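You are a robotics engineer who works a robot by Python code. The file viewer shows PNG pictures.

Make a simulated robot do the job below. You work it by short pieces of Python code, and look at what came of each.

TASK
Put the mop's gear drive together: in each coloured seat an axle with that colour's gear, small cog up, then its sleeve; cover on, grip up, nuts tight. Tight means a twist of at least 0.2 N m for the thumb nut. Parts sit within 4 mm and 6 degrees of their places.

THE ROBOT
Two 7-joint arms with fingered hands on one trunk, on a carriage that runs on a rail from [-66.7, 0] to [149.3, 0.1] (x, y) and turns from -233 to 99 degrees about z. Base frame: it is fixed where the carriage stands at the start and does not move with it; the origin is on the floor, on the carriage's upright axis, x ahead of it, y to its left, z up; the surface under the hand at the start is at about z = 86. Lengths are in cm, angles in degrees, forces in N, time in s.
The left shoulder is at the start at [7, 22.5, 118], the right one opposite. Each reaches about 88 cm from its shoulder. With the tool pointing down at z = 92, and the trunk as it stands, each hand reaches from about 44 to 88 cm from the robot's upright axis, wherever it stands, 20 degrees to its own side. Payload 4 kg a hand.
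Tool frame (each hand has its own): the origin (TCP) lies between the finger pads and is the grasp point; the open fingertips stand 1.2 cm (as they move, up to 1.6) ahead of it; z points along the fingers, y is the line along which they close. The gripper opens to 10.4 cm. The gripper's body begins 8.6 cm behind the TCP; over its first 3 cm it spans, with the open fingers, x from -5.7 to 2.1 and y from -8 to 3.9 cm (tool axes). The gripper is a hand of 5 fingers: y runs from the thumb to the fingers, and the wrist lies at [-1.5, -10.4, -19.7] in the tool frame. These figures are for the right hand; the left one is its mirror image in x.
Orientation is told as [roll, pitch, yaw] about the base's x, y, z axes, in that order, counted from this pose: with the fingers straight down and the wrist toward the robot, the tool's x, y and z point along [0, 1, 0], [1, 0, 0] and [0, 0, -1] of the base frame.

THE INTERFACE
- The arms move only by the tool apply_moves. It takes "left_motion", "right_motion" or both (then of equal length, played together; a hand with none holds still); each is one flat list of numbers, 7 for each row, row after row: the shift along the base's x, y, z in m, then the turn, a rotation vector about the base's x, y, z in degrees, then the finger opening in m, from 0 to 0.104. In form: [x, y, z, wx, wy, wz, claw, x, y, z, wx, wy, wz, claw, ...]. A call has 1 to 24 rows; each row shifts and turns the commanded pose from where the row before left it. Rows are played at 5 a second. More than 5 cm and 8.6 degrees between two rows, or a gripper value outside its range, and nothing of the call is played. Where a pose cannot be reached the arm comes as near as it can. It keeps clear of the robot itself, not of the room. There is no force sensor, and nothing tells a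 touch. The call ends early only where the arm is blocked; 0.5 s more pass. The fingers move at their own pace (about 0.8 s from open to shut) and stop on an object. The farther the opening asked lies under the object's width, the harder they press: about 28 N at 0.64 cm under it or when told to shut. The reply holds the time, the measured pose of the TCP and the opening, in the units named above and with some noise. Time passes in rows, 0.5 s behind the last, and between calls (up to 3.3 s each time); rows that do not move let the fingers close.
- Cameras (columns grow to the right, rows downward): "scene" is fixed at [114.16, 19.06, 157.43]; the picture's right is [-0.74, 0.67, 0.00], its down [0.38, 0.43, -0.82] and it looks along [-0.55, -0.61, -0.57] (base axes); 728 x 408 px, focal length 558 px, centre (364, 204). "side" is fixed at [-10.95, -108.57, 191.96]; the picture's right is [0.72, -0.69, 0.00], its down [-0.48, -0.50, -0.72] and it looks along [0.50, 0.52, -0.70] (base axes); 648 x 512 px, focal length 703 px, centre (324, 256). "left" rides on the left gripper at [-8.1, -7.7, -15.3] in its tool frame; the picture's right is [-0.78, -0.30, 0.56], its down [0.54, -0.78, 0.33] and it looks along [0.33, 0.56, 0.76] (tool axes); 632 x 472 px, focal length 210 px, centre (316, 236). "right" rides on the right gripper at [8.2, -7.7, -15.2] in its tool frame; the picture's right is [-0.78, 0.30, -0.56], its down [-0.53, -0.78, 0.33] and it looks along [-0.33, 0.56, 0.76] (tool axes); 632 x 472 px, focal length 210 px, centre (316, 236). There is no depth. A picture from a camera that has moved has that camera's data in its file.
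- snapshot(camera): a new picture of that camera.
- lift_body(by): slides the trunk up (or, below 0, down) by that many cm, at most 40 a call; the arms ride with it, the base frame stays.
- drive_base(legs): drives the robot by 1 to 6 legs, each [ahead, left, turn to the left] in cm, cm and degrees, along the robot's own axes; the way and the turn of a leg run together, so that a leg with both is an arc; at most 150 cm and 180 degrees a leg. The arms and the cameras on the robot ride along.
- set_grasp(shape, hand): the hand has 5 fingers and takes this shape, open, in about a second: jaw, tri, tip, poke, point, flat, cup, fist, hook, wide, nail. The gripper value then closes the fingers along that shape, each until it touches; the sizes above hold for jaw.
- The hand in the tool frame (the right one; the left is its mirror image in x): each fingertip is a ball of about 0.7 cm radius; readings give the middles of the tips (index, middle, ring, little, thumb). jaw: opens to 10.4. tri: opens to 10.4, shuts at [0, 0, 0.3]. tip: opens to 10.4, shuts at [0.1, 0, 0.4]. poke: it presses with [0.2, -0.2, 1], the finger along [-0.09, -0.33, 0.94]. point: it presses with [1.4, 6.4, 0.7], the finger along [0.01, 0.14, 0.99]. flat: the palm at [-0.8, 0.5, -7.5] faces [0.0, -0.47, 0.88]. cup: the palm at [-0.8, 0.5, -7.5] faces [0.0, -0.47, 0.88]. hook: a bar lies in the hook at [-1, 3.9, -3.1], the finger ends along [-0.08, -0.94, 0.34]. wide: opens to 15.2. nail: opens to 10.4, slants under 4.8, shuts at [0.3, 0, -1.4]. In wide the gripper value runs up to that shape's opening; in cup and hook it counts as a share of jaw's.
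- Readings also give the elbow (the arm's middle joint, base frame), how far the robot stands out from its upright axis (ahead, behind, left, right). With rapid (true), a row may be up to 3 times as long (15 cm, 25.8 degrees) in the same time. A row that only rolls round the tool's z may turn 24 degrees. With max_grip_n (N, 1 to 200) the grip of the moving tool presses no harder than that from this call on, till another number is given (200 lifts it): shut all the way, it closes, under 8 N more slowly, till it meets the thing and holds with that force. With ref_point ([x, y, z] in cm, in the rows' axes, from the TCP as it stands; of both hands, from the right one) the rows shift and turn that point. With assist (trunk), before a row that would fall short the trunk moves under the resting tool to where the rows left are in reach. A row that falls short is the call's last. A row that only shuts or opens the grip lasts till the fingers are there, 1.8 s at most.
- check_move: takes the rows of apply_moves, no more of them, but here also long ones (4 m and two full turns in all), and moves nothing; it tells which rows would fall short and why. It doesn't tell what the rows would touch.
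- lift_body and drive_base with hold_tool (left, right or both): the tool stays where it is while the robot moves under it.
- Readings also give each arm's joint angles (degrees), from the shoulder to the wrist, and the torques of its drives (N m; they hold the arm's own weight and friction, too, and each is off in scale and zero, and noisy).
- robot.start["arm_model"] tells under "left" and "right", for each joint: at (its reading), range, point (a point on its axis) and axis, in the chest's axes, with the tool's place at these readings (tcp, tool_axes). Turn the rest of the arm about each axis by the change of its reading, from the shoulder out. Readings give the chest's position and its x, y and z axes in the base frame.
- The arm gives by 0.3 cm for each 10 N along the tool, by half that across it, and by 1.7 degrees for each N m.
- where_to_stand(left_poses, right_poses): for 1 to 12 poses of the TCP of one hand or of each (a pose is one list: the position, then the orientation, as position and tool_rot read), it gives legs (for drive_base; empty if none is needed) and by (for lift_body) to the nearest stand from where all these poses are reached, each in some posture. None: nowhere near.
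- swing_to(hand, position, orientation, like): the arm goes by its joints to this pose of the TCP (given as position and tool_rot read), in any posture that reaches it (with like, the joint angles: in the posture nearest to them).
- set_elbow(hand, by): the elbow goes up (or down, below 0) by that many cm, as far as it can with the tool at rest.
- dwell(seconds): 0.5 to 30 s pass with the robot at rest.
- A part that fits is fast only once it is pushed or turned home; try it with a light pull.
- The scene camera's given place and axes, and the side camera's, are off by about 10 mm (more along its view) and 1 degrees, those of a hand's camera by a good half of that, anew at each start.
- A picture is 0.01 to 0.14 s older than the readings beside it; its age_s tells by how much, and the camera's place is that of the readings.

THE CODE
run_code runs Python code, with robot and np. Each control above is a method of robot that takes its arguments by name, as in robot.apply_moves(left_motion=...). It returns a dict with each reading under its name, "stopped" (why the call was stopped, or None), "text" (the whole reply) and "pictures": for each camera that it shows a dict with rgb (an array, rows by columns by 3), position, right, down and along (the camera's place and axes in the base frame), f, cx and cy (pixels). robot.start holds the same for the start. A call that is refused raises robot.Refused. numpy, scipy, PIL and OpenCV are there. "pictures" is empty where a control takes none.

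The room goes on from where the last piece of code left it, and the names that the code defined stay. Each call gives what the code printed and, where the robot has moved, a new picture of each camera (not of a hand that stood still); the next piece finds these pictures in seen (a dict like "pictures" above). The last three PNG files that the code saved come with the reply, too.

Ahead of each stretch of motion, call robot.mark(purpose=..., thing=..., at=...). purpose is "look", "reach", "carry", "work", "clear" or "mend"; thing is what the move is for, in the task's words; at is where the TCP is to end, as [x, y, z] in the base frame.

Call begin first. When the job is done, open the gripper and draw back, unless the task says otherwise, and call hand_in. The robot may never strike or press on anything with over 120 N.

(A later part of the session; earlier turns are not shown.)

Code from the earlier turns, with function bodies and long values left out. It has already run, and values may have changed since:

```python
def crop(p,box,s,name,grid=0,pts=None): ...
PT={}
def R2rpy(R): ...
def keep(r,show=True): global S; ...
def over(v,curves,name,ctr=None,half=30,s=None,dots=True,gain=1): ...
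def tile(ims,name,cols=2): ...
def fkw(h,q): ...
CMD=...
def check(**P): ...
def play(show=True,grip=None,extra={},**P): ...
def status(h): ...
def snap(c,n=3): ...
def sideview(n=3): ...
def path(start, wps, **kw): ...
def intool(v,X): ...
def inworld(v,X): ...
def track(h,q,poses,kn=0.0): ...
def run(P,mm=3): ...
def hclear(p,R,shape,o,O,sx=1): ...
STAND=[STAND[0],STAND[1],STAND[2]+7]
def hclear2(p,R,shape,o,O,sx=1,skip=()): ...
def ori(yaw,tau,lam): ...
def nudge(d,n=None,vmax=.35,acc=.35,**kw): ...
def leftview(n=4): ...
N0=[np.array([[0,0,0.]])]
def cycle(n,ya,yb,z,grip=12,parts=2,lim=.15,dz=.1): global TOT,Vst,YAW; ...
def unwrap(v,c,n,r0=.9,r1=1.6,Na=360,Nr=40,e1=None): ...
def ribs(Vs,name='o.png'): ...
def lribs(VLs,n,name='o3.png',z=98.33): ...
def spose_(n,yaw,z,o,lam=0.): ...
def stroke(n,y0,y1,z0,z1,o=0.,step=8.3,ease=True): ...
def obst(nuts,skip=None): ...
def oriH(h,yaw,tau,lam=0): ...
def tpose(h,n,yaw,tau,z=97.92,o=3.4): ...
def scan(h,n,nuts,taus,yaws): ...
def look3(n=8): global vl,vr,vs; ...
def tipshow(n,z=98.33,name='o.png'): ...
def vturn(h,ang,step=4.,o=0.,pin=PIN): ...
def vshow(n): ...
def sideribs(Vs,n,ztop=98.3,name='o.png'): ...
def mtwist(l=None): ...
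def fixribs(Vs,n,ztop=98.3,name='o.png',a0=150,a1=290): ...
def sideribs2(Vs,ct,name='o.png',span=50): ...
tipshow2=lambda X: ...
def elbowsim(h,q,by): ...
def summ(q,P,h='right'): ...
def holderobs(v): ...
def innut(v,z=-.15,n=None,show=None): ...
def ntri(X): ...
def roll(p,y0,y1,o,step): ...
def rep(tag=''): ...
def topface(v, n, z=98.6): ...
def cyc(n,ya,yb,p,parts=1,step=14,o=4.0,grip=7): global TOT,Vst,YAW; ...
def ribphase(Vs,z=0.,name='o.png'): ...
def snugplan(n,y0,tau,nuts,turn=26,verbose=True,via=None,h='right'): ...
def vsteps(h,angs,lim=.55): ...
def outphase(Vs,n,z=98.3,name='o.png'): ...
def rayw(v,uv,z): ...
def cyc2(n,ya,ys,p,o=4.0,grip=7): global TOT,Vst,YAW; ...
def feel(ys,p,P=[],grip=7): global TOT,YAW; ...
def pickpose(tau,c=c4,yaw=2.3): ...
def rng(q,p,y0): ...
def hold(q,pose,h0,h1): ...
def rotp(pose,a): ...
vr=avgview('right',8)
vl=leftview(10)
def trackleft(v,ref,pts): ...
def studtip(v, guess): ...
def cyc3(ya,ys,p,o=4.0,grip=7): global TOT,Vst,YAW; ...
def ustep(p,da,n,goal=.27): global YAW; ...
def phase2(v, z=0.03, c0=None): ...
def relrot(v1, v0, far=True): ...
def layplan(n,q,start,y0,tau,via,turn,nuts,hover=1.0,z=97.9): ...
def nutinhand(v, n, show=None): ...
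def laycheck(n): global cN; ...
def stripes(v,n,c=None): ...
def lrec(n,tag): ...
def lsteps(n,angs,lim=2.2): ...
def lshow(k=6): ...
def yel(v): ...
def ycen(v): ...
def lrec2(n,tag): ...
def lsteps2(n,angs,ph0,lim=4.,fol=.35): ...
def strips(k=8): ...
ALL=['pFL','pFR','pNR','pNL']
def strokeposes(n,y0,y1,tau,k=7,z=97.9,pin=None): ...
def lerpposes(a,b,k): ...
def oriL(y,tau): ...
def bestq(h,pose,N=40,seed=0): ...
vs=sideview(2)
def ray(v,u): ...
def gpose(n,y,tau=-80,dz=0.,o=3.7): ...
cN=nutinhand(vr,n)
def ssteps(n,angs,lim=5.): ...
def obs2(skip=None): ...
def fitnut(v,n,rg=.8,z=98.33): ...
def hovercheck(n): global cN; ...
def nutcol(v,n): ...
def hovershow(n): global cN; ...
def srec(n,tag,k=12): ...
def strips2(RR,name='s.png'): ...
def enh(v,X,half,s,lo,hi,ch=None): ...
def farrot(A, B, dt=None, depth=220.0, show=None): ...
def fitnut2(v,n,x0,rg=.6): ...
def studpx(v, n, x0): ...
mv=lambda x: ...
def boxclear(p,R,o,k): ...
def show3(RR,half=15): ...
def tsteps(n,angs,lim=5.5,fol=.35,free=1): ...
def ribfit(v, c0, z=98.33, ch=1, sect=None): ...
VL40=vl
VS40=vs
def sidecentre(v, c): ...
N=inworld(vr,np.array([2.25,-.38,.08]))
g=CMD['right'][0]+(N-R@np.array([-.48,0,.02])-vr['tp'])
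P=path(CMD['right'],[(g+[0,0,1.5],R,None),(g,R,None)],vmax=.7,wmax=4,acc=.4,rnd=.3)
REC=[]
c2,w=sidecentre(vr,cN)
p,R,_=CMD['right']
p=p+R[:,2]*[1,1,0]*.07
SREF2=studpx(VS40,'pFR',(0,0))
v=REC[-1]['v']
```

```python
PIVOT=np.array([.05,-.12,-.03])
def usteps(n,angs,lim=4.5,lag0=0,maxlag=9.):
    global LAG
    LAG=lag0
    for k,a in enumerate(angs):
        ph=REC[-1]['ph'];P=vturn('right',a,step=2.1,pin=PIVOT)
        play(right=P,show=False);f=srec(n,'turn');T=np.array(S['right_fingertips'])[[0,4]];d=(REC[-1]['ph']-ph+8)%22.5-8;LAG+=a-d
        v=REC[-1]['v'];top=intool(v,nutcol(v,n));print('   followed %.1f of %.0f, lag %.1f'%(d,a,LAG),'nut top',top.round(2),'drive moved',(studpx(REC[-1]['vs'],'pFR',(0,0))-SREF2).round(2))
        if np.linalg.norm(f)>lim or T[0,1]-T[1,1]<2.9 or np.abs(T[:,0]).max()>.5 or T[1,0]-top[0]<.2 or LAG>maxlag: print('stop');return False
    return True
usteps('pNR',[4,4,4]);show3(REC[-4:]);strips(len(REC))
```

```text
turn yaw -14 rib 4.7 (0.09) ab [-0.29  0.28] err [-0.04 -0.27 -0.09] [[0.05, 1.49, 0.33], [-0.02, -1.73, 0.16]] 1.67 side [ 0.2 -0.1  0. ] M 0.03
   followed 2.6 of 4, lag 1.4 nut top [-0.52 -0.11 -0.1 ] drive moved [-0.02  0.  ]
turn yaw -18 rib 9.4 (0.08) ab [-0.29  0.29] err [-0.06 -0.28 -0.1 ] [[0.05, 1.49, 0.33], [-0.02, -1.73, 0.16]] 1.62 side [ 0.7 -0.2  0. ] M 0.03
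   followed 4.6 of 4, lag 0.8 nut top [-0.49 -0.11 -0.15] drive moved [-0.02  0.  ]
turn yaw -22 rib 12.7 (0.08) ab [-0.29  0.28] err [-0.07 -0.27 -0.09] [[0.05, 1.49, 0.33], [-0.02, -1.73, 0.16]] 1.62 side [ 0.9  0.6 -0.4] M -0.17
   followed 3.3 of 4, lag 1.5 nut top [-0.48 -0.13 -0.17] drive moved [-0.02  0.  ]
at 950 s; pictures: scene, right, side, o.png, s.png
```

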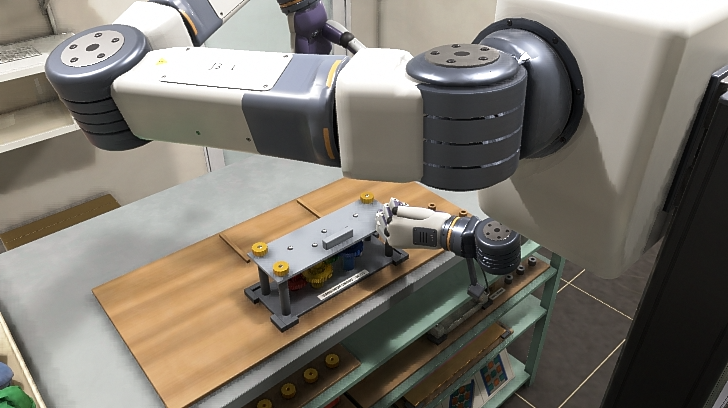

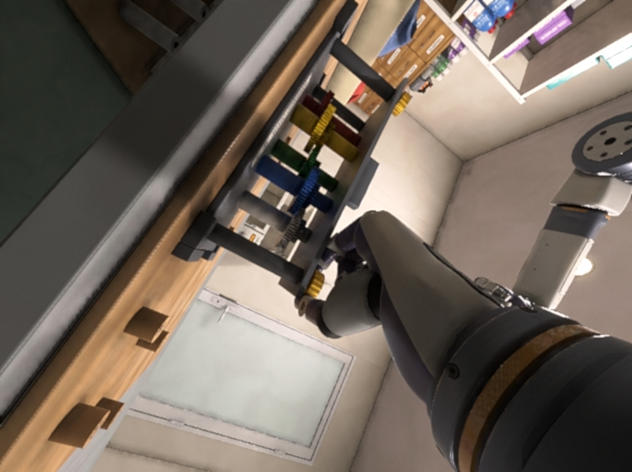

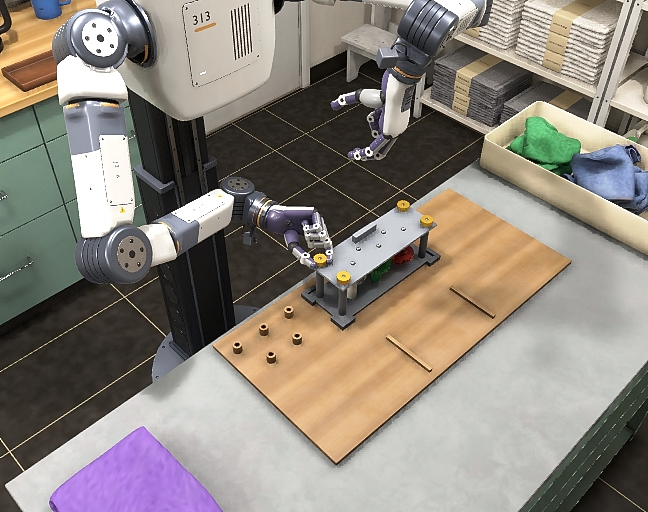

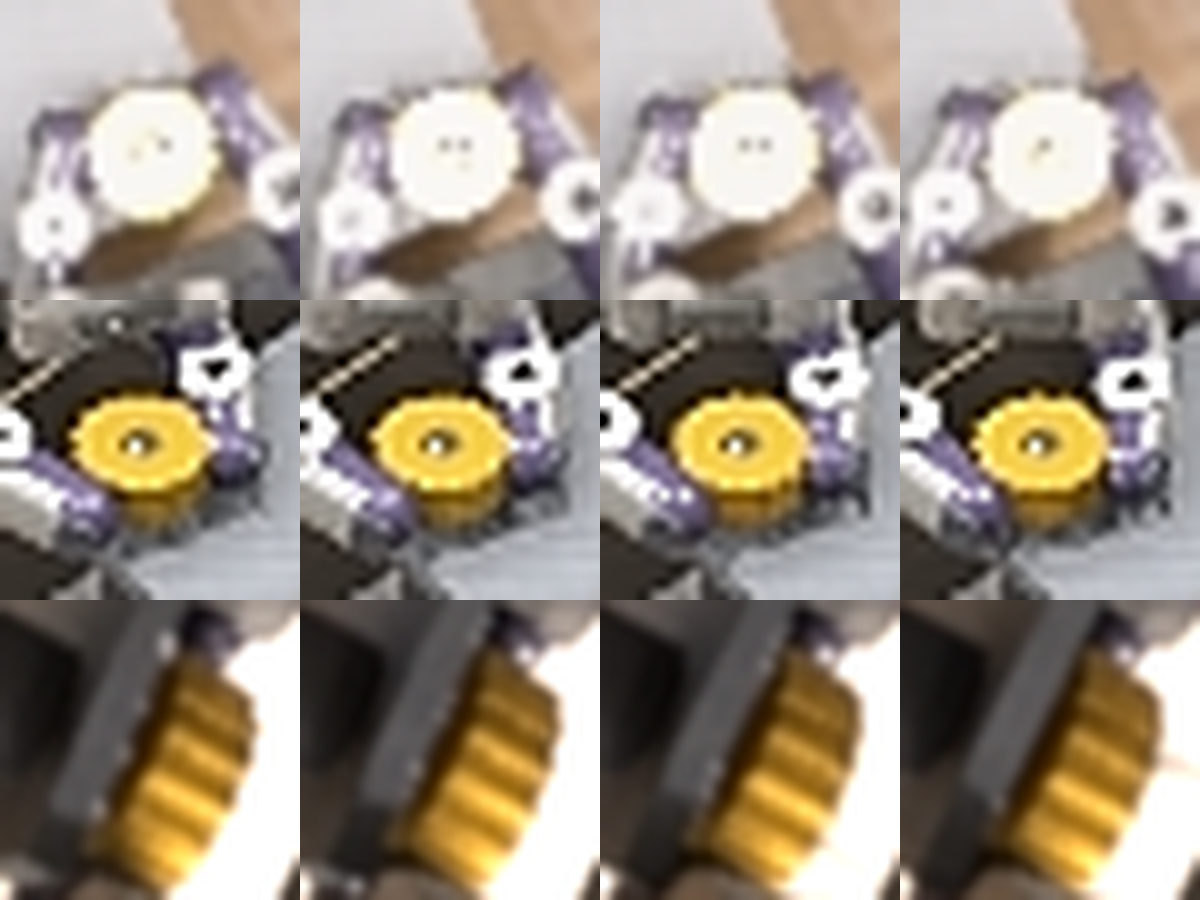

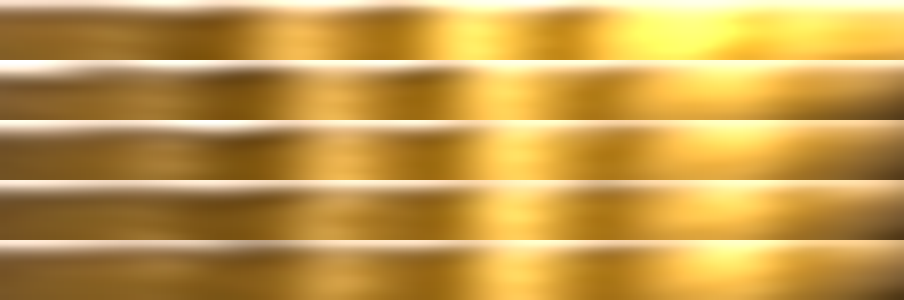

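```python
P=vturn('right',32,step=4,pin=PIVOT);print(summ(S['right_joint angles'],P)[0],check(right=P)[:22],[boxclear(p,R,3.7,'bar') for p,R,o in P],[boxclear(p,R,3.7,'table') for p,R,o in P])
usteps('pNR',[5,5,5,5],lag0=LAG);show3(REC[-4:]);strips(8)
```

```text
marg 5 min|j6| 90 end [  26.    7.  -96.   94.  -57. -110.   12.] arm 11.0 maxstep 3 every row is in reach
 [3.26, 3.08, 2.92, 2.69, 2.42, 2.14, 1.78, 1.44] [8.16, 8.11, 7.99, 7.79, 7.53, 7.2, 6.81, 6.37]
turn yaw -27 rib 17.8 (0.07) ab [-0.29  0.3 ] err [-0.06 -0.24 -0.09] [[0.05, 1.49, 0.33], [-0.02, -1.73, 0.16]] 1.61 side [ 1.2 -0.2  0. ] M 0.02
   followed 5.1 of 5, lag 1.3 nut top [-0.57 -0.07 -0.03] drive moved [-0.01  0.01]
turn yaw -32 rib 22.3 (0.07) ab [-0.28  0.31] err [-0.06 -0.23 -0.09] [[0.05, 1.49, 0.33], [-0.02, -1.73, 0.16]] 1.61 side [ 1.3  0.7 -0.5] M -0.21
   followed 4.5 of 5, lag 1.8 nut top [-0.47 -0.17 -0.23] drive moved [0.   0.01]
turn yaw -37 rib 4.7 (0.07) ab [-0.29  0.27] err [-0.08 -0.23 -0.06] [[0.05, 1.49, 0.33], [-0.02, -1.73, 0.16]] 1.61 side [-0.7  0.4 -0.2] M -0.10
   followed 4.9 of 5, lag 2.0 nut top [-0.43 -0.13 -0.22] drive moved [0.   0.01]
turn yaw -42 rib 10.6 (0.06) ab [-0.28  0.29] err [-0.08 -0.21 -0.08] [[0.05, 1.49, 0.33], [-0.02, -1.73, 0.16]] 1.61 side [ 0.8  0.7 -0.4] M -0.20
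   followed 5.9 of 5, lag 1.1 nut top [-0.48 -0.09 -0.16] drive moved [0.   0.01]
at 953 s; pictures: scene, right, side, o.png, s.png
```

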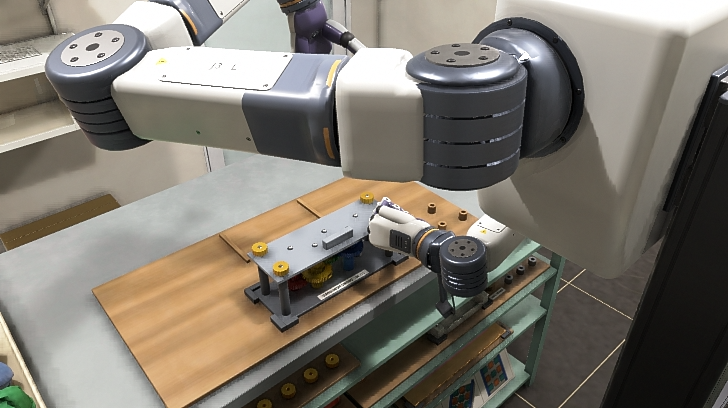

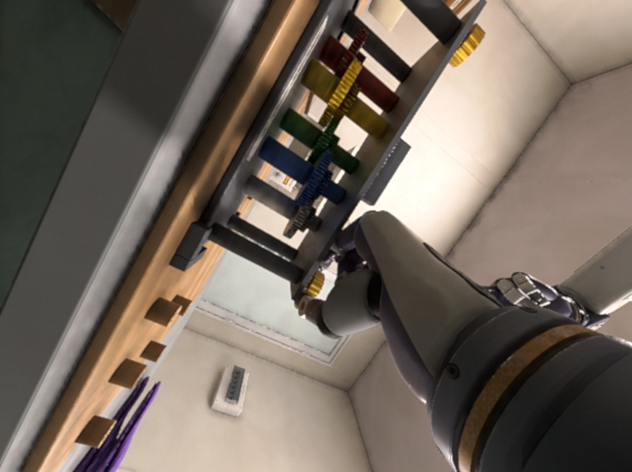

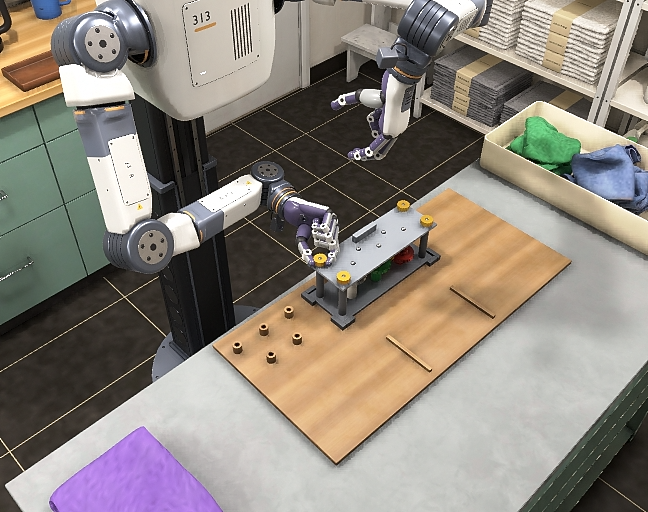

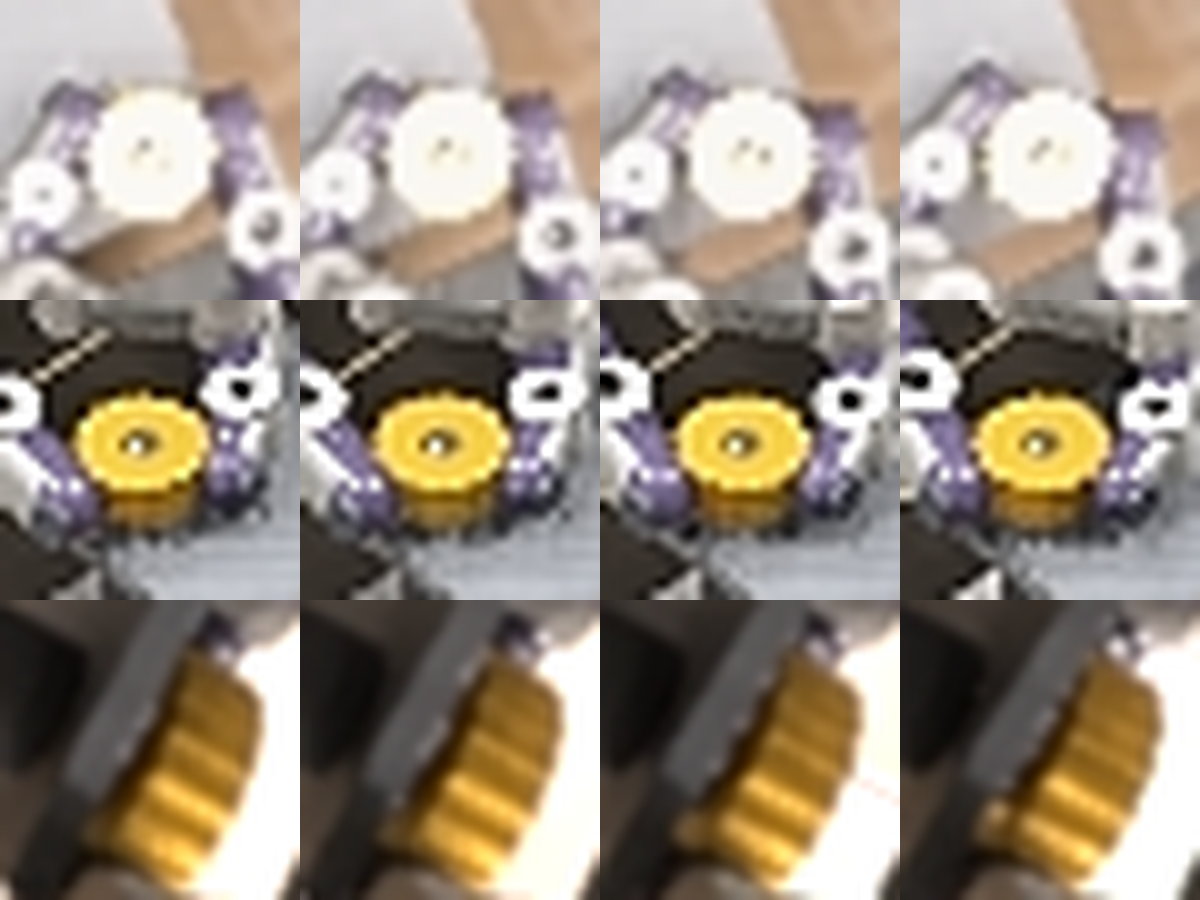

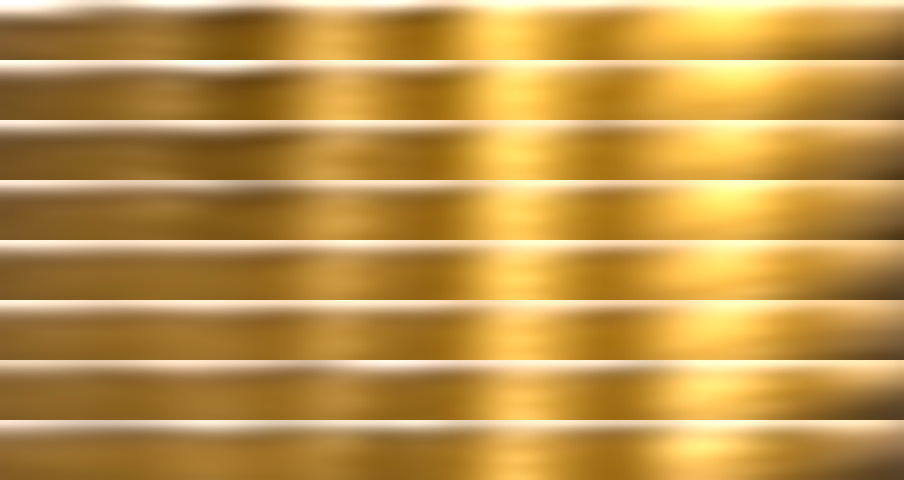

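```python
P=vturn('right',15,step=5,pin=PIVOT);print(summ(S['right_joint angles'],P)[0],check(right=P)[:22],[boxclear(p,R,3.7,'bar') for p,R,o in P],[hclear(p,R,'tip',3.7,obs2('pNR'),1)[:2] for p,R,o in P])
usteps('pNR',[5,5,5],lag0=LAG);show3(REC[-4:]);strips(8);status('right')
```

```text
marg 6 min|j6| 103 end [  23.    5.  -91.   92.  -60. -109.   10.] arm 11.0 maxstep 3 every row is in reach
 [2.07, 1.6, 1.12] [(1.5, 'pNR'), (1.5, 'pNR'), (1.51, 'lW')]
turn yaw -47 rib 14.0 (0.05) ab [-0.31  0.29] err [-0.22 -0.09 -0.12] [[0.05, 1.49, 0.33], [-0.02, -1.73, 0.16]] 1.61 side [ 1.2  0.7 -0.5] M -0.20
   followed 3.5 of 5, lag 2.6 nut top [-0.48 -0.08 -0.14] drive moved [0.01 0.01]
turn yaw -52 rib 19.6 (0.04) ab [-0.28  0.3 ] err [-0.23 -0.07 -0.12] [[0.05, 1.49, 0.33], [-0.02, -1.73, 0.16]] 1.61 side [ 1.1 -0.  -0.1] M -0.02
   followed 5.6 of 5, lag 2.0 nut top [-0.5  -0.09 -0.14] drive moved [ 0.01 -0.  ]
turn yaw -57 rib 18.9 (0.02) ab [-0.44  0.24] err [-0.22 -0.03  0.02] [[0.05, 1.08, 0.26], [0.11, -1.51, 0.18]] 1.48 side [ 4.6  0.4 -0.6] M -0.21
   followed -0.7 of 5, lag 7.7 nut top [-0.32 -0.09 -0.31] drive moved [0.23 0.3 ]
stop
t 956.5 right pos [ 55.5  -40.23  97.89] err [-0.22 -0.03  0.02] rot [-82.5, -0.4, -57.2] rerr [-0.06 -0.64 -0.2 ] open 1.48 
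  tips [[0.05, 1.08, 0.26], [-0.74, -0.12, -5.87], [-2.54, -0.33, -6.55], [-3.79, -0.49, -7.1], [0.11, -1.51, 0.18]] 
  q [14.3, 5.0, -81.6, 92.4, -69.3, -101.2, 6.3] tau [3.81, -8.14, -1.73, 5.41, 0.3, 0.22, 0.24]
at 958 s; pictures: scene, right, side, o.png, s.png
```

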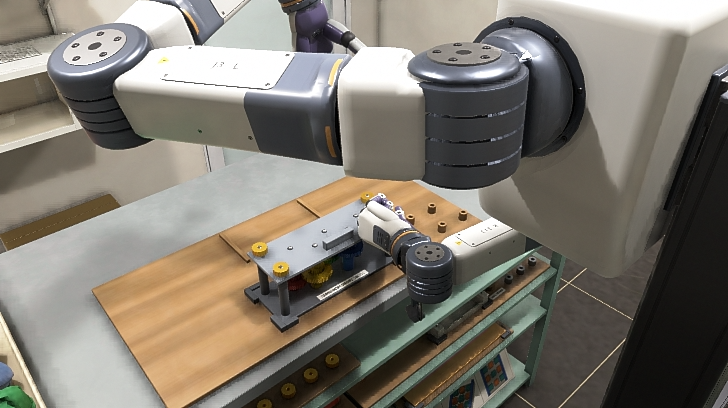

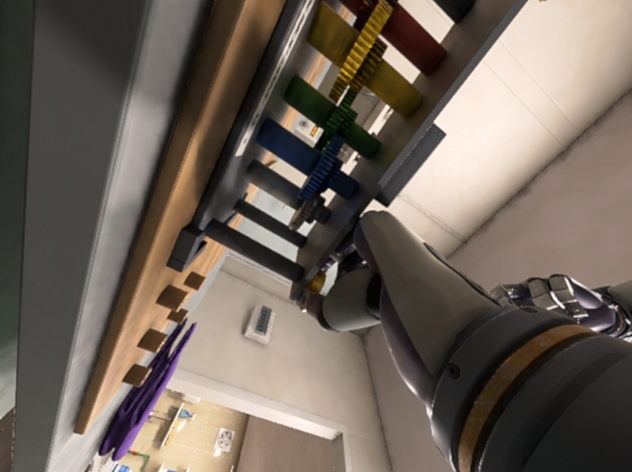

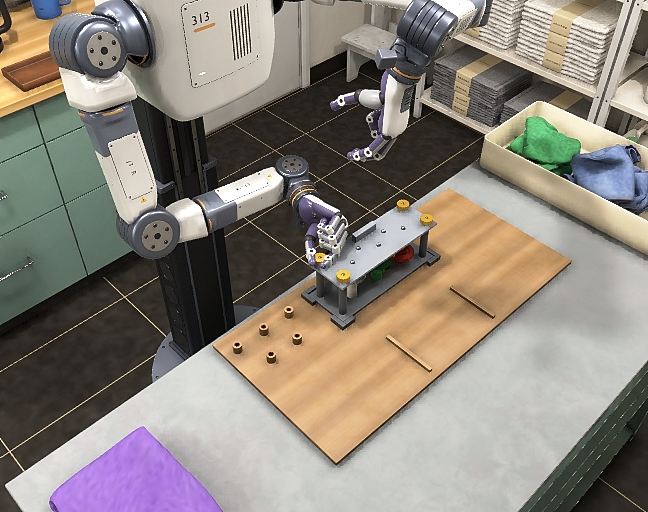

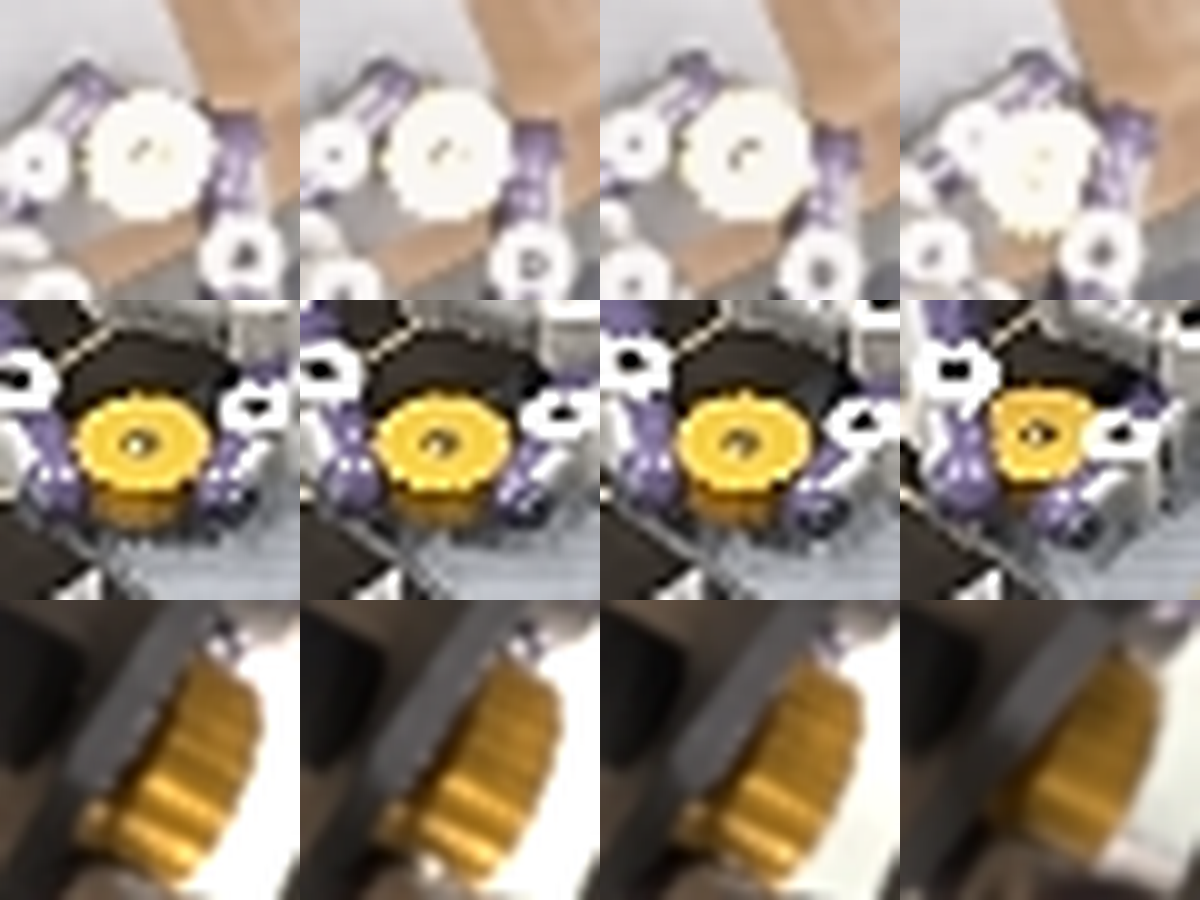

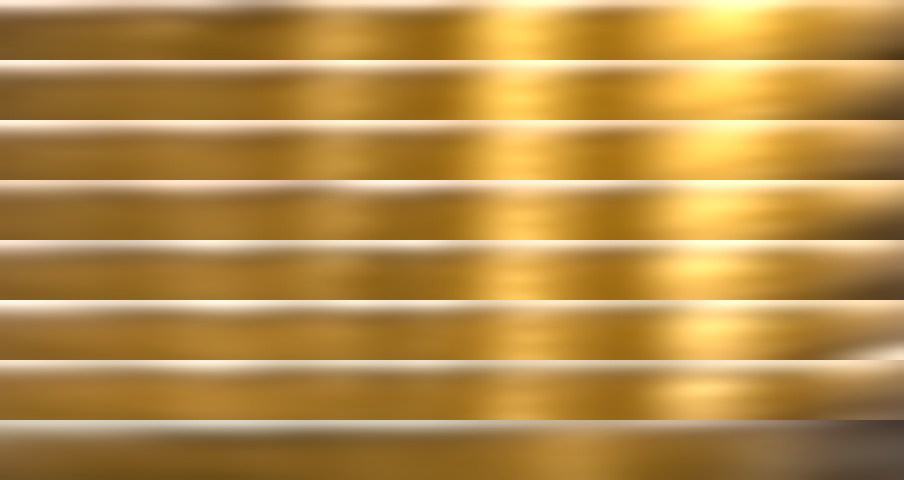

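```python
robot.mark(purpose='clear',thing='thumb nut',at=[55.8,-40.2,100.5])
p,R,_=CMD['right']
play(right=[(p,R,3.7)],show=False);f=srec('pNR','open',16)
v=REC[-1]['v'];c=nutcol(v,'pNR');print(intool(v,c).round(2),stripes(v,'pNR',c)[:2])
play(right=path(CMD['right'],[(p+[0,0,2.6],R,None)],vmax=1.2,acc=.6))
look3(16)
for n in ALL: print(n,(studpx(vs,n,(0,0))-studpx(VS40,n,(0,0))).round(2),(studpx(vl,n,(0,0))-studpx(VL40,n,(0,0))).round(2) if n in('pFR','pNR') else '')
X=np.array([*PT['pNR'][:2],98.2])
tile([over(vl,N0,None,ctr=X+[3,-3,0],half=50,s=6),over(vs,N0,None,ctr=X+[3,-3,0],half=30,s=10),over(vr,N0,None,ctr=X,half=50,s=6)],'o.png',cols=3)
```

```text
open yaw -57 rib 18.6 (0.04) ab [-0.18  0.16] err [0.15 0.01 0.06] [[0.01, 2.61, 0.4], [0.0, -2.66, 0.2]] 3.86 side [ 1.9 -0.  -0.1] M -0.04
[-0.41 -0.07  0.01] (np.float64(19.31542740782257), np.float64(0.04600333012170292))
t 960.5 right pos [ 55.82 -40.04 100.46] err [ 0.1   0.16 -0.01] rot [-83.2, 0.0, -57.0] rerr [-0.11  0.17  0.  ] open 3.82 
  tips [[0.0, 2.47, 0.36], [-0.74, -0.41, -4.75], [-2.47, -0.75, -5.53], [-3.63, -0.85, -6.19], [0.0, -2.66, 0.2]] 
  q [12.3, 4.6, -78.9, 96.8, -72.2, -100.1, 0.4] tau [7.33, -7.68, 0.49, 5.71, -0.63, 0.07, 0.17]
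tool [ 55.94 -40.03 100.43] [-83.27  -0.01 -57.08]
pFL [ 0.12 -0.09] 
pFR [ 0.1  -0.01] [0.05 0.02]
pNR [-0.08  0.24] [0.11 0.02]
pNL [ 0.11 -0.07]
at 961 s; pictures: scene, right, side, o.png
```

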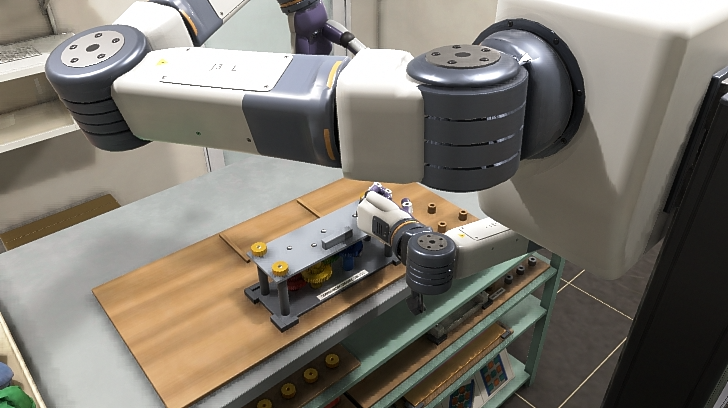

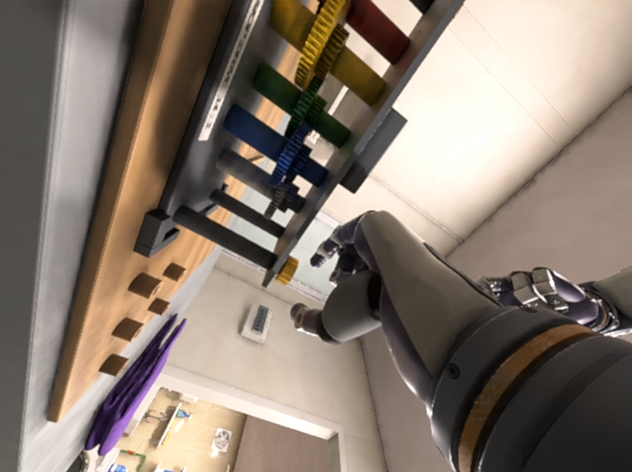

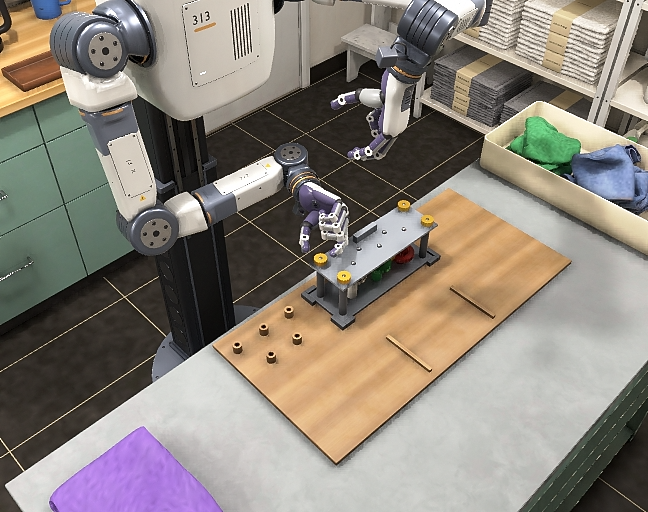

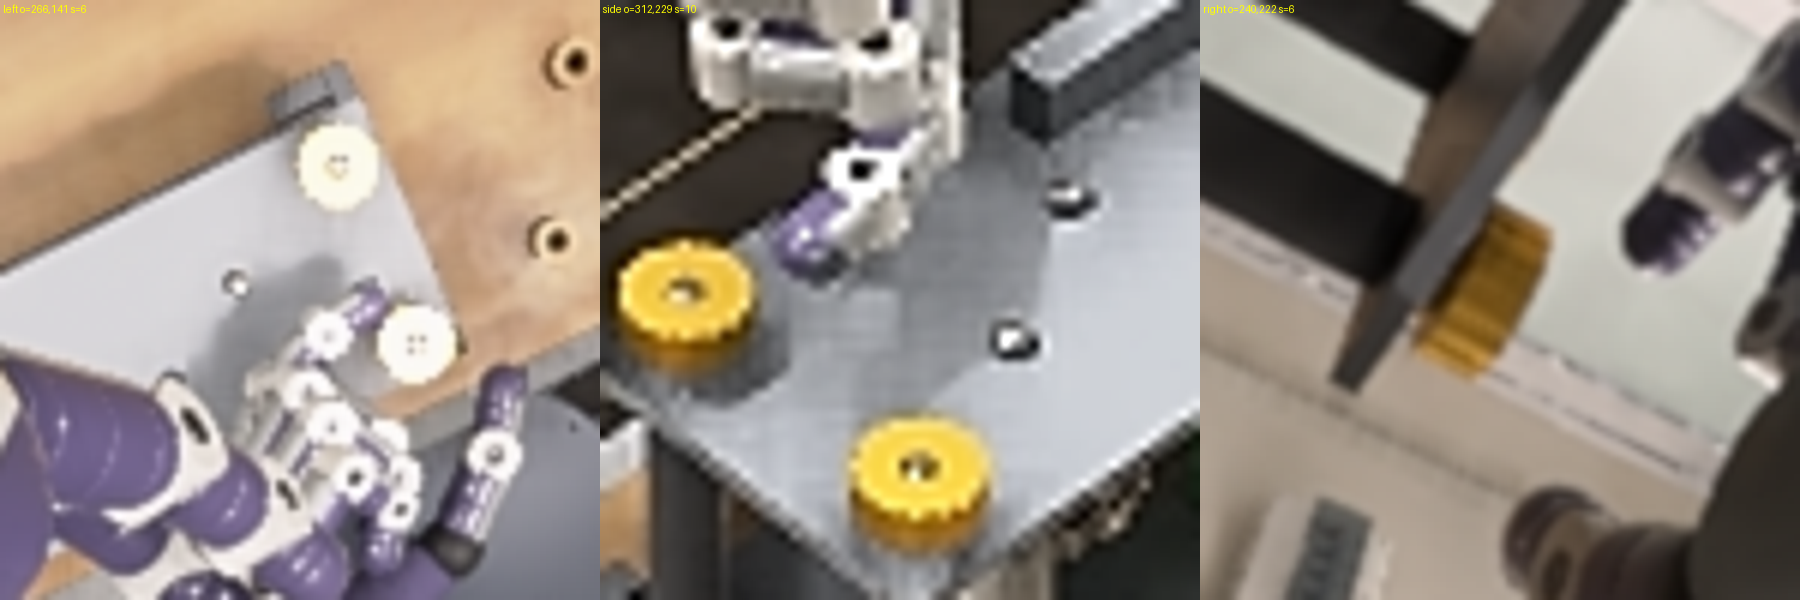

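```python
status('right');print(CMD['right'][0].round(2),R2rpy(CMD['right'][1]),STAND,{n:PT[n].round(2) for n in ALL})
if 'UPD5' not in globals():
    UPD5=True
    for n,d in(('pFL',(.11,-.08)),('pFR',(.07,0)),('pNR',(.11,.02)),('pNL',(.11,-.07))): PT[n]=PT[n]+[*d,0]
REC3c=REC
v=REC3c[0]['v'];print('good pinch, open:',intool(v,nutcol(v,'pNR')).round(2),'centroid',(ycen(v)+[280,250]).round(2))
TOP=np.array([-.5,0,.03]);offL=np.array([0,0,-.03])
def gpose2(n,y,tau=-83,dz=0.,o=3.7):
    R=ori(y,tau,0);return (np.array([*PT[n][:2],98.33+dz])-R@TOP-offL,R,o)
for y in(102,95,88,80,72):
    g=gpose2('pFR',y);print(y,'camera',hclear2(g[0]+offL,g[1],'tip',3.7,{k:v for k,v in obs2().items() if k[0]=='h'},1,skip=range(0,84))[:2],'nuts',hclear(g[0]+offL,g[1],'tip',3.7,obst(ALL,'pFR'),1)[:2],'cover',boxclear(g[0]+offL,g[1],3.7,'cover'))
g=gpose2('pFR',100);p,R,_=CMD['right'];pre=(g[0]+[-6,0,13],g[1],3.7)
PU=path(CMD['right'],[(p+[0,0,4],R,None),(p+[-6,-1,12],ori(-35,-83,0),None)],vmax=3.,wmax=8.3,acc=1.,rnd=1.5)
q0=track('right',S['right_joint angles'],PU)[-1];q1=track('right',[63.4,36.8,-82.2,67.2,-29.8,100.9,-10.9],[pre]*4)[-1]
Q=np.linspace(q0,q1,25);cl=min(hclear2(*fkw('right',x)[:2],'tip',3.7,obs2(),1)[:2] for x in Q)
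print(len(PU),summ(S['right_joint angles'],PU)[0],min(hclear2(p,R,'tip',o,obs2(),1)[:2] for p,R,o in PU),check(right=PU)[:22]);print(q1.round(),cl,min(fkw('right',x)[0][2] for x in Q).round(1))
print(summ(q1,lerpposes(pre,g,5)+[gpose2('pFR',y) for y in np.linspace(100,72,6)])[0])
```

```text
t 960.5 right pos [ 55.82 -40.04 100.46] err [ 0.1   0.16 -0.01] rot [-83.2, 0.0, -57.0] rerr [-0.11  0.17  0.  ] open 3.82 
  tips [[0.0, 2.47, 0.36], [-0.74, -0.41, -4.75], [-2.47, -0.75, -5.53], [-3.63, -0.85, -6.19], [0.0, -2.66, 0.2]] 
  q [12.3, 4.6, -78.9, 96.8, -72.2, -100.1, 0.4] tau [7.33, -7.68, 0.49, 5.71, -0.63, 0.07, 0.17]
[ 55.72 -40.2  100.47] [-83.   0. -57.] [58.14, -89.83, 136.95] {'pFL': array([ 79.26, -47.12,  98.5 ]), 'pFR': array([ 55.63, -46.59,  98.5 ]), 'pNR': array([ 55.78, -40.21,  98.5 ]), 'pNL': array([ 79.38, -40.72,  98.5 ])}
good pinch, open: [-0.5  -0.09  0.19] centroid [312.37 285.28]
102 camera (1.8, 'board') nuts (1.5, 'pFR') cover -0.1
95 camera (1.8, 'board') nuts (1.5, 'pNRn') cover -0.1
88 camera (1.8, 'board') nuts (1.23, 'pNRn') cover -0.1
80 camera (1.8, 'board') nuts (0.96, 'pNRn') cover -0.1
72 camera (1.26, 'ha5') nuts (0.57, 'pNRn') cover -0.12
8 marg 9 min|j6| 87 end [ 18.  28. -78. 135. -58. -87. -15.] arm 11.8 maxstep 9 (2.16, 'pNRn') every row is in reach

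[ 63.  35. -81.  65. -28. 104. -13.] (-0.84, 'pNRn') 102.5
marg 9 min|j6| 70 end [ 44.  36. -78.  71. -28.  70. -21.] arm 0.4 maxstep 10
at 961 s; pictures: scene, side
```

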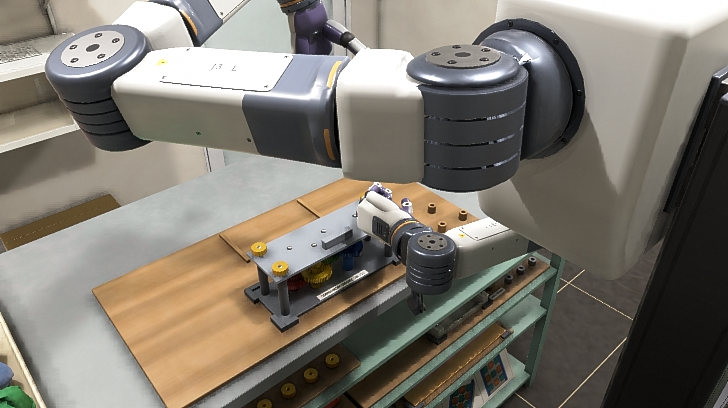

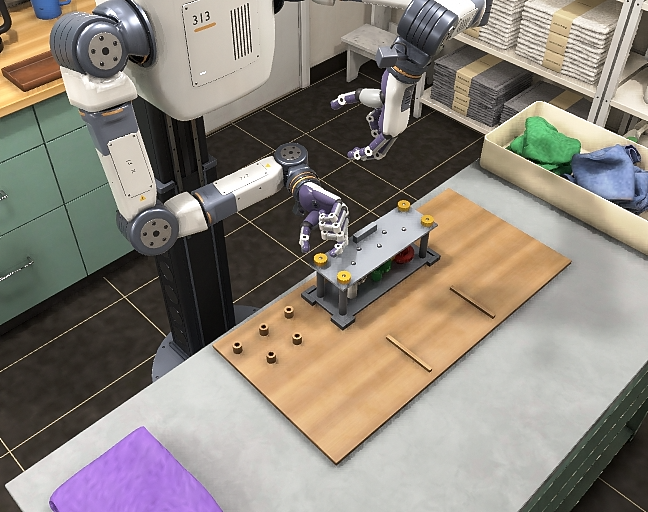

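```python
res=[]
for x,y,z,yw in((42,-45,113,-45),(38,-46,113,-45),(34,-47,112,-50),(38,-46,115,-35),(42,-46,116,-35)):
    PU=path(CMD['right'],[(p+[0,0,9],R,None),(np.array([x,y,z],float),ori(yw,-83,0),None)],vmax=4.,wmax=8.3,acc=1.2,rnd=3.)
    s,Qp=summ(S['right_joint angles'],PU);q0=Qp[-1];Q=np.linspace(q0,q1,25);cl=min(hclear2(*fkw('right',x_)[:2],'tip',3.7,obs2(),1)[:2] for x_ in Q)
    print((x,y,z,yw),len(PU),s,min(hclear2(p_,R_,'tip',o,obs2(),1)[:2] for p_,R_,o in PU[2:]),'swing',cl,min(fkw('right',x_)[0][2] for x_ in Q).round(1));res.append(PU)
```

```text
(42, -45, 113, -45) 10 marg 9 min|j6| 88 end [ 18.  35. -68. 135. -53. -88. -12.] arm 11.8 maxstep 7 (6.5, 'bar') swing (3.17, 'pNRn') 104.6
(38, -46, 113, -45) 11 marg 7 min|j6| 84 end [ 17.  43. -64. 137. -49. -84.  -8.] arm 11.8 maxstep 8 (6.61, 'bar') swing (4.83, 'pFRn') 104.9
(34, -47, 112, -50) 12 marg 10 min|j6| 85 end [ 16.  46. -61. 134. -48. -85.  -4.] arm 11.8 maxstep 7 (6.68, 'bar') swing (4.67, 'pFRs') 104.7
(38, -46, 115, -35) 11 marg 2 min|j6| 75 end [ 19.  52. -64. 142. -43. -75.  -5.] arm 11.8 maxstep 10 (6.7, 'bar') swing (5.96, 'pFRn') 105.9
(42, -46, 116, -35) 10 marg 3 min|j6| 80 end [ 21.  43. -65. 141. -43. -80. -13.] arm 11.8 maxstep 9 (6.78, 'bar') swing (5.91, 'pFRn') 106.8
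at 961 s; pictures: none, as the robot has not moved
```

```python
robot.mark(purpose='reach',thing='thumb nut',at=[55.7,-46.6,97.8])
if run(res[1]):
    q0=np.array(S['right_joint angles']);Q=np.linspace(q0,q1,25);cl=min(hclear2(*fkw('right',x_)[:2],'tip',3.7,obs2(),1)[:2] for x_ in Q);print('swing',cl)
    if cl[0]>3:
        r=keep(robot.swing_to(hand='right',position=pre[0].tolist(),orientation=R2rpy(pre[1]).tolist(),like=q1.tolist()),False);print(r['stopped'])
        CMD['right']=[pre[0].copy(),pre[1],3.7];status('right');look3(12)
        VS50=sideview(16);VL50=leftview(12)
        print('nut 2 top view',ribfit(VL50,PT['pFR'][:2]),PT['pFR'])
```

```text
11 [ 17.  43. -64. 137. -49. -84.  -8.] marg 7.4 j2 43 clear 11.8 every row is in reach
t 963.1 right pos [ 38.01 -46.01 113.01] err [ 0.01 -0.01  0.01] rot [-82.9, 0.1, -45.1] rerr [ 0.14 -0.   -0.1 ] open 3.82 
  tips [[0.0, 2.47, 0.36], [-0.74, -0.41, -4.75], [-2.47, -0.75, -5.53], [-3.63, -0.85, -6.19], [0.0, -2.66, 0.2]] 
  q [13.4, 41.0, -59.8, 136.7, -49.5, -81.9, -10.5] tau [8.15, 4.64, 2.64, 5.7, -0.66, 0.17, 0.12]
swing (5.02, 'pFRn')
None
t 967.7 right pos [ 49.55 -46.69 110.84] err [-0.06 -0.08 -0.03] rot [-82.8, -0.1, 99.7] rerr [ 0.06  0.21 -0.3 ] open 3.81 
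  tips [[0.0, 2.47, 0.36], [-0.74, -0.41, -4.75], [-2.47, -0.75, -5.53], [-3.63, -0.85, -6.19], [0.0, -2.66, 0.2]] 
  q [61.3, 34.8, -78.2, 65.6, -29.1, 104.0, -11.7] tau [18.58, 3.01, 5.84, 1.79, 1.09, 0.3, 0.15]
tool [ 49.59 -46.78 110.7 ] [-83.    -0.08  99.66]
nut 2 top view (array([ 55.75, -46.64]), np.float64(-3.2), np.float64(0.011), ['-2.5(0.014)', '-1.8(0.012)', '-4.3(0.004)', '-3.9(0.012)']) [ 55.7  -46.59  98.5 ]
at 968 s; pictures: scene, right, side
```

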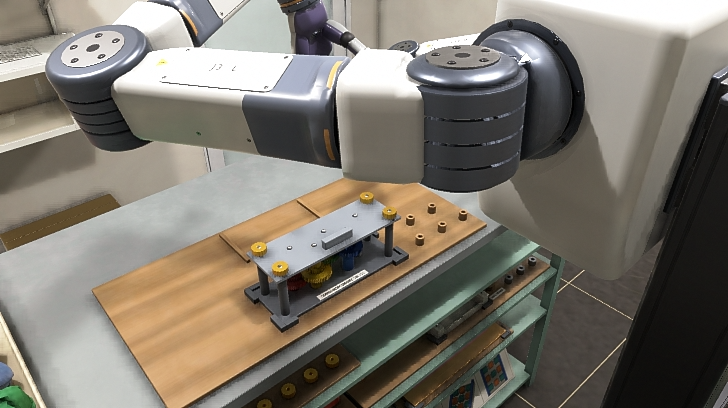

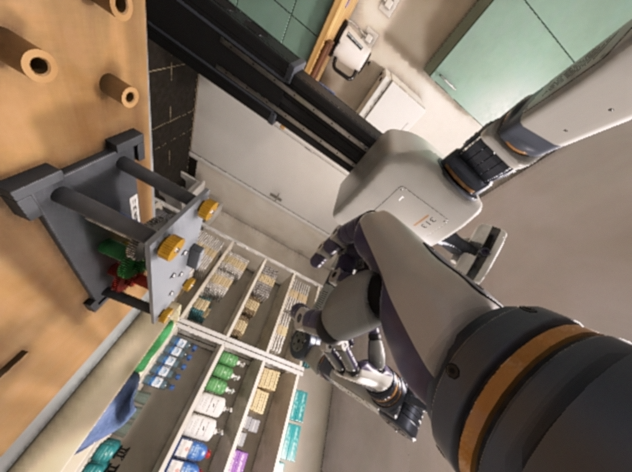

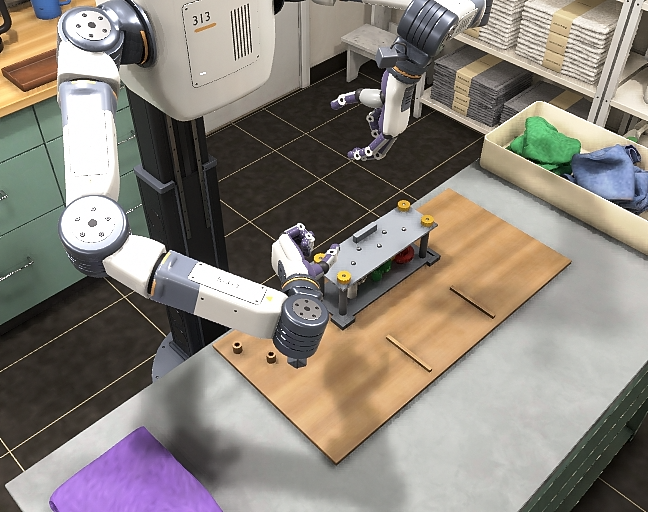

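```python
g=gpose2('pFR',100)
P=path(CMD['right'],[(g[0]+[0,0,3.2],g[1],None),(g[0]+[0,0,1.5],g[1],None)],vmax=2.5,wmax=8.3,acc=.7,rnd=1.)
print(min(hclear2(p+offL,R,'tip',o,obs2(),1)[:2] for p,R,o in P),check(right=P)[:22])
play(right=P);look3(14);hovershow('pFR')
```

```text
(0.84, 'pFRn') every row is in reach

t 969.8 right pos [ 55.45 -46.51  99.33] err [-0.16  0.1  -0.04] rot [-83.0, -0.1, 99.8] rerr [ 0.1   0.02 -0.2 ] open 3.81 
  tips [[0.0, 2.47, 0.36], [-0.74, -0.41, -4.75], [-2.47, -0.75, -5.53], [-3.63, -0.85, -6.19], [0.0, -2.66, 0.2]] 
  q [54.5, 18.4, -80.9, 42.8, -36.2, 105.3, -24.7] tau [19.1, 0.85, 3.51, 1.59, 0.99, 0.44, 0.09]
tool [ 55.5  -46.71  99.32] [-83.17  -0.09  99.74]
nut by camera [ 1.01 -0.04  0.41] by readings [0.96 0.08 0.34]
at 970 s; pictures: scene, right, side, o.png
```

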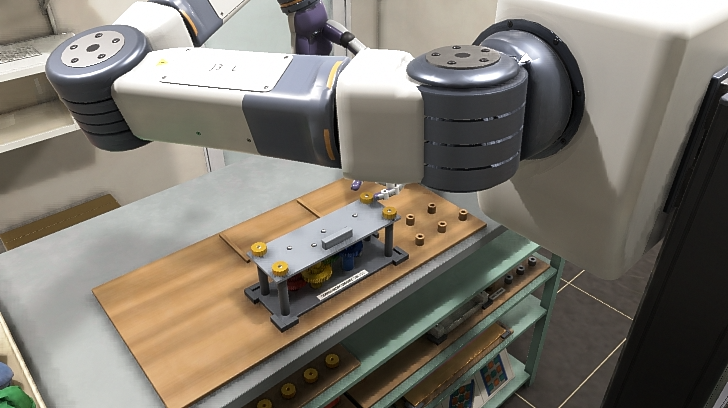

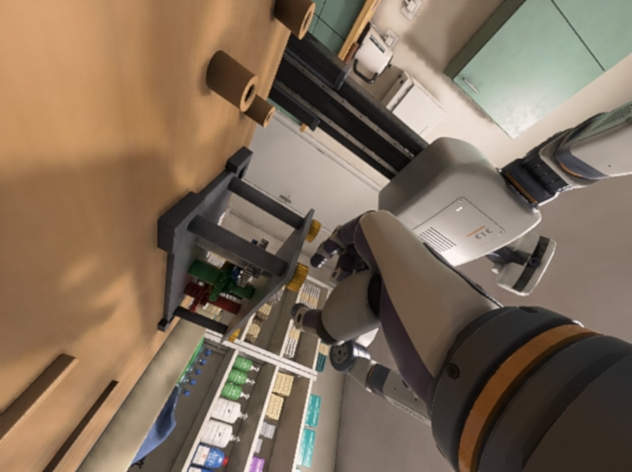

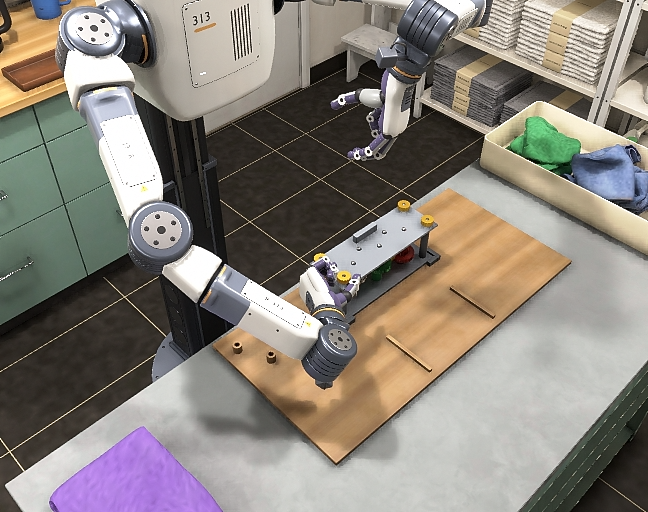

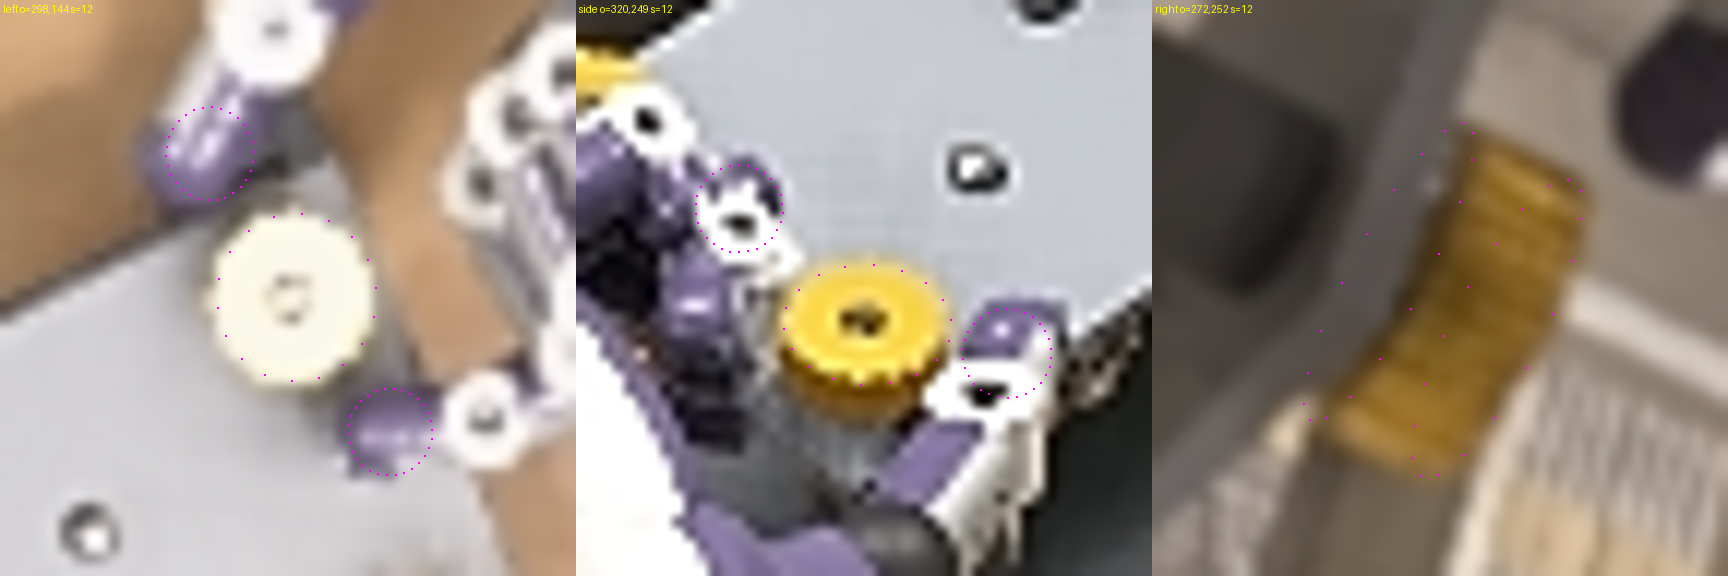

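```python
R=CMD['right'][1];h=R[:,2]*[1,1,0]
nudge(np.array([0,0,-1.52])+.12*h+R[:,1]*.04,vmax=.6,acc=.4,show=False)
REC=[];CUR='pFR'
f=srec('pFR','open',16);look3(12);hovershow('pFR');print('centroid',(ycen(vr)+[280,250]).round(2),'top view',ribfit(vl,PT['pFR'][:2]))
SC50=snap('scene',16)
X=np.array([*PT['pFR'][:2],98.2]);Xo=np.array([*REC3c[0]['v']['tp'][:2],98.2])
tile([over(REC3c[0]['vl'],N0,None,ctr=np.array([55.78,-40.21,98.2]),half=22,s=14),over(vl,N0,None,ctr=X,half=22,s=14),crop(SC50,(345,180,389,224),14,None)],'p.png',cols=3)
```

```text
open yaw 100 rib 7.2 (0.01) ab [-0.29  0.24] err [-0.08 -0.1  -0.05] [[0.0, 2.47, 0.36], [0.0, -2.66, 0.2]] 3.81 side [ 0.7 -0.3  0.1] M 0.07
tool [ 55.7  -46.6   97.84] [-83.25  -0.14  99.77]
nut by camera [-0.45  0.   -0.03] by readings [-0.49  0.01 -0.05]
centroid [314.07 284.15] top view (array([ 55.73, -46.65]), np.float64(-4.6), np.float64(0.014), ['-6.3(0.023)', '-2.0(0.011)', '-4.6(0.005)', '-4.0(0.020)'])
at 971 s; pictures: scene, right, side, o.png, p.png
```

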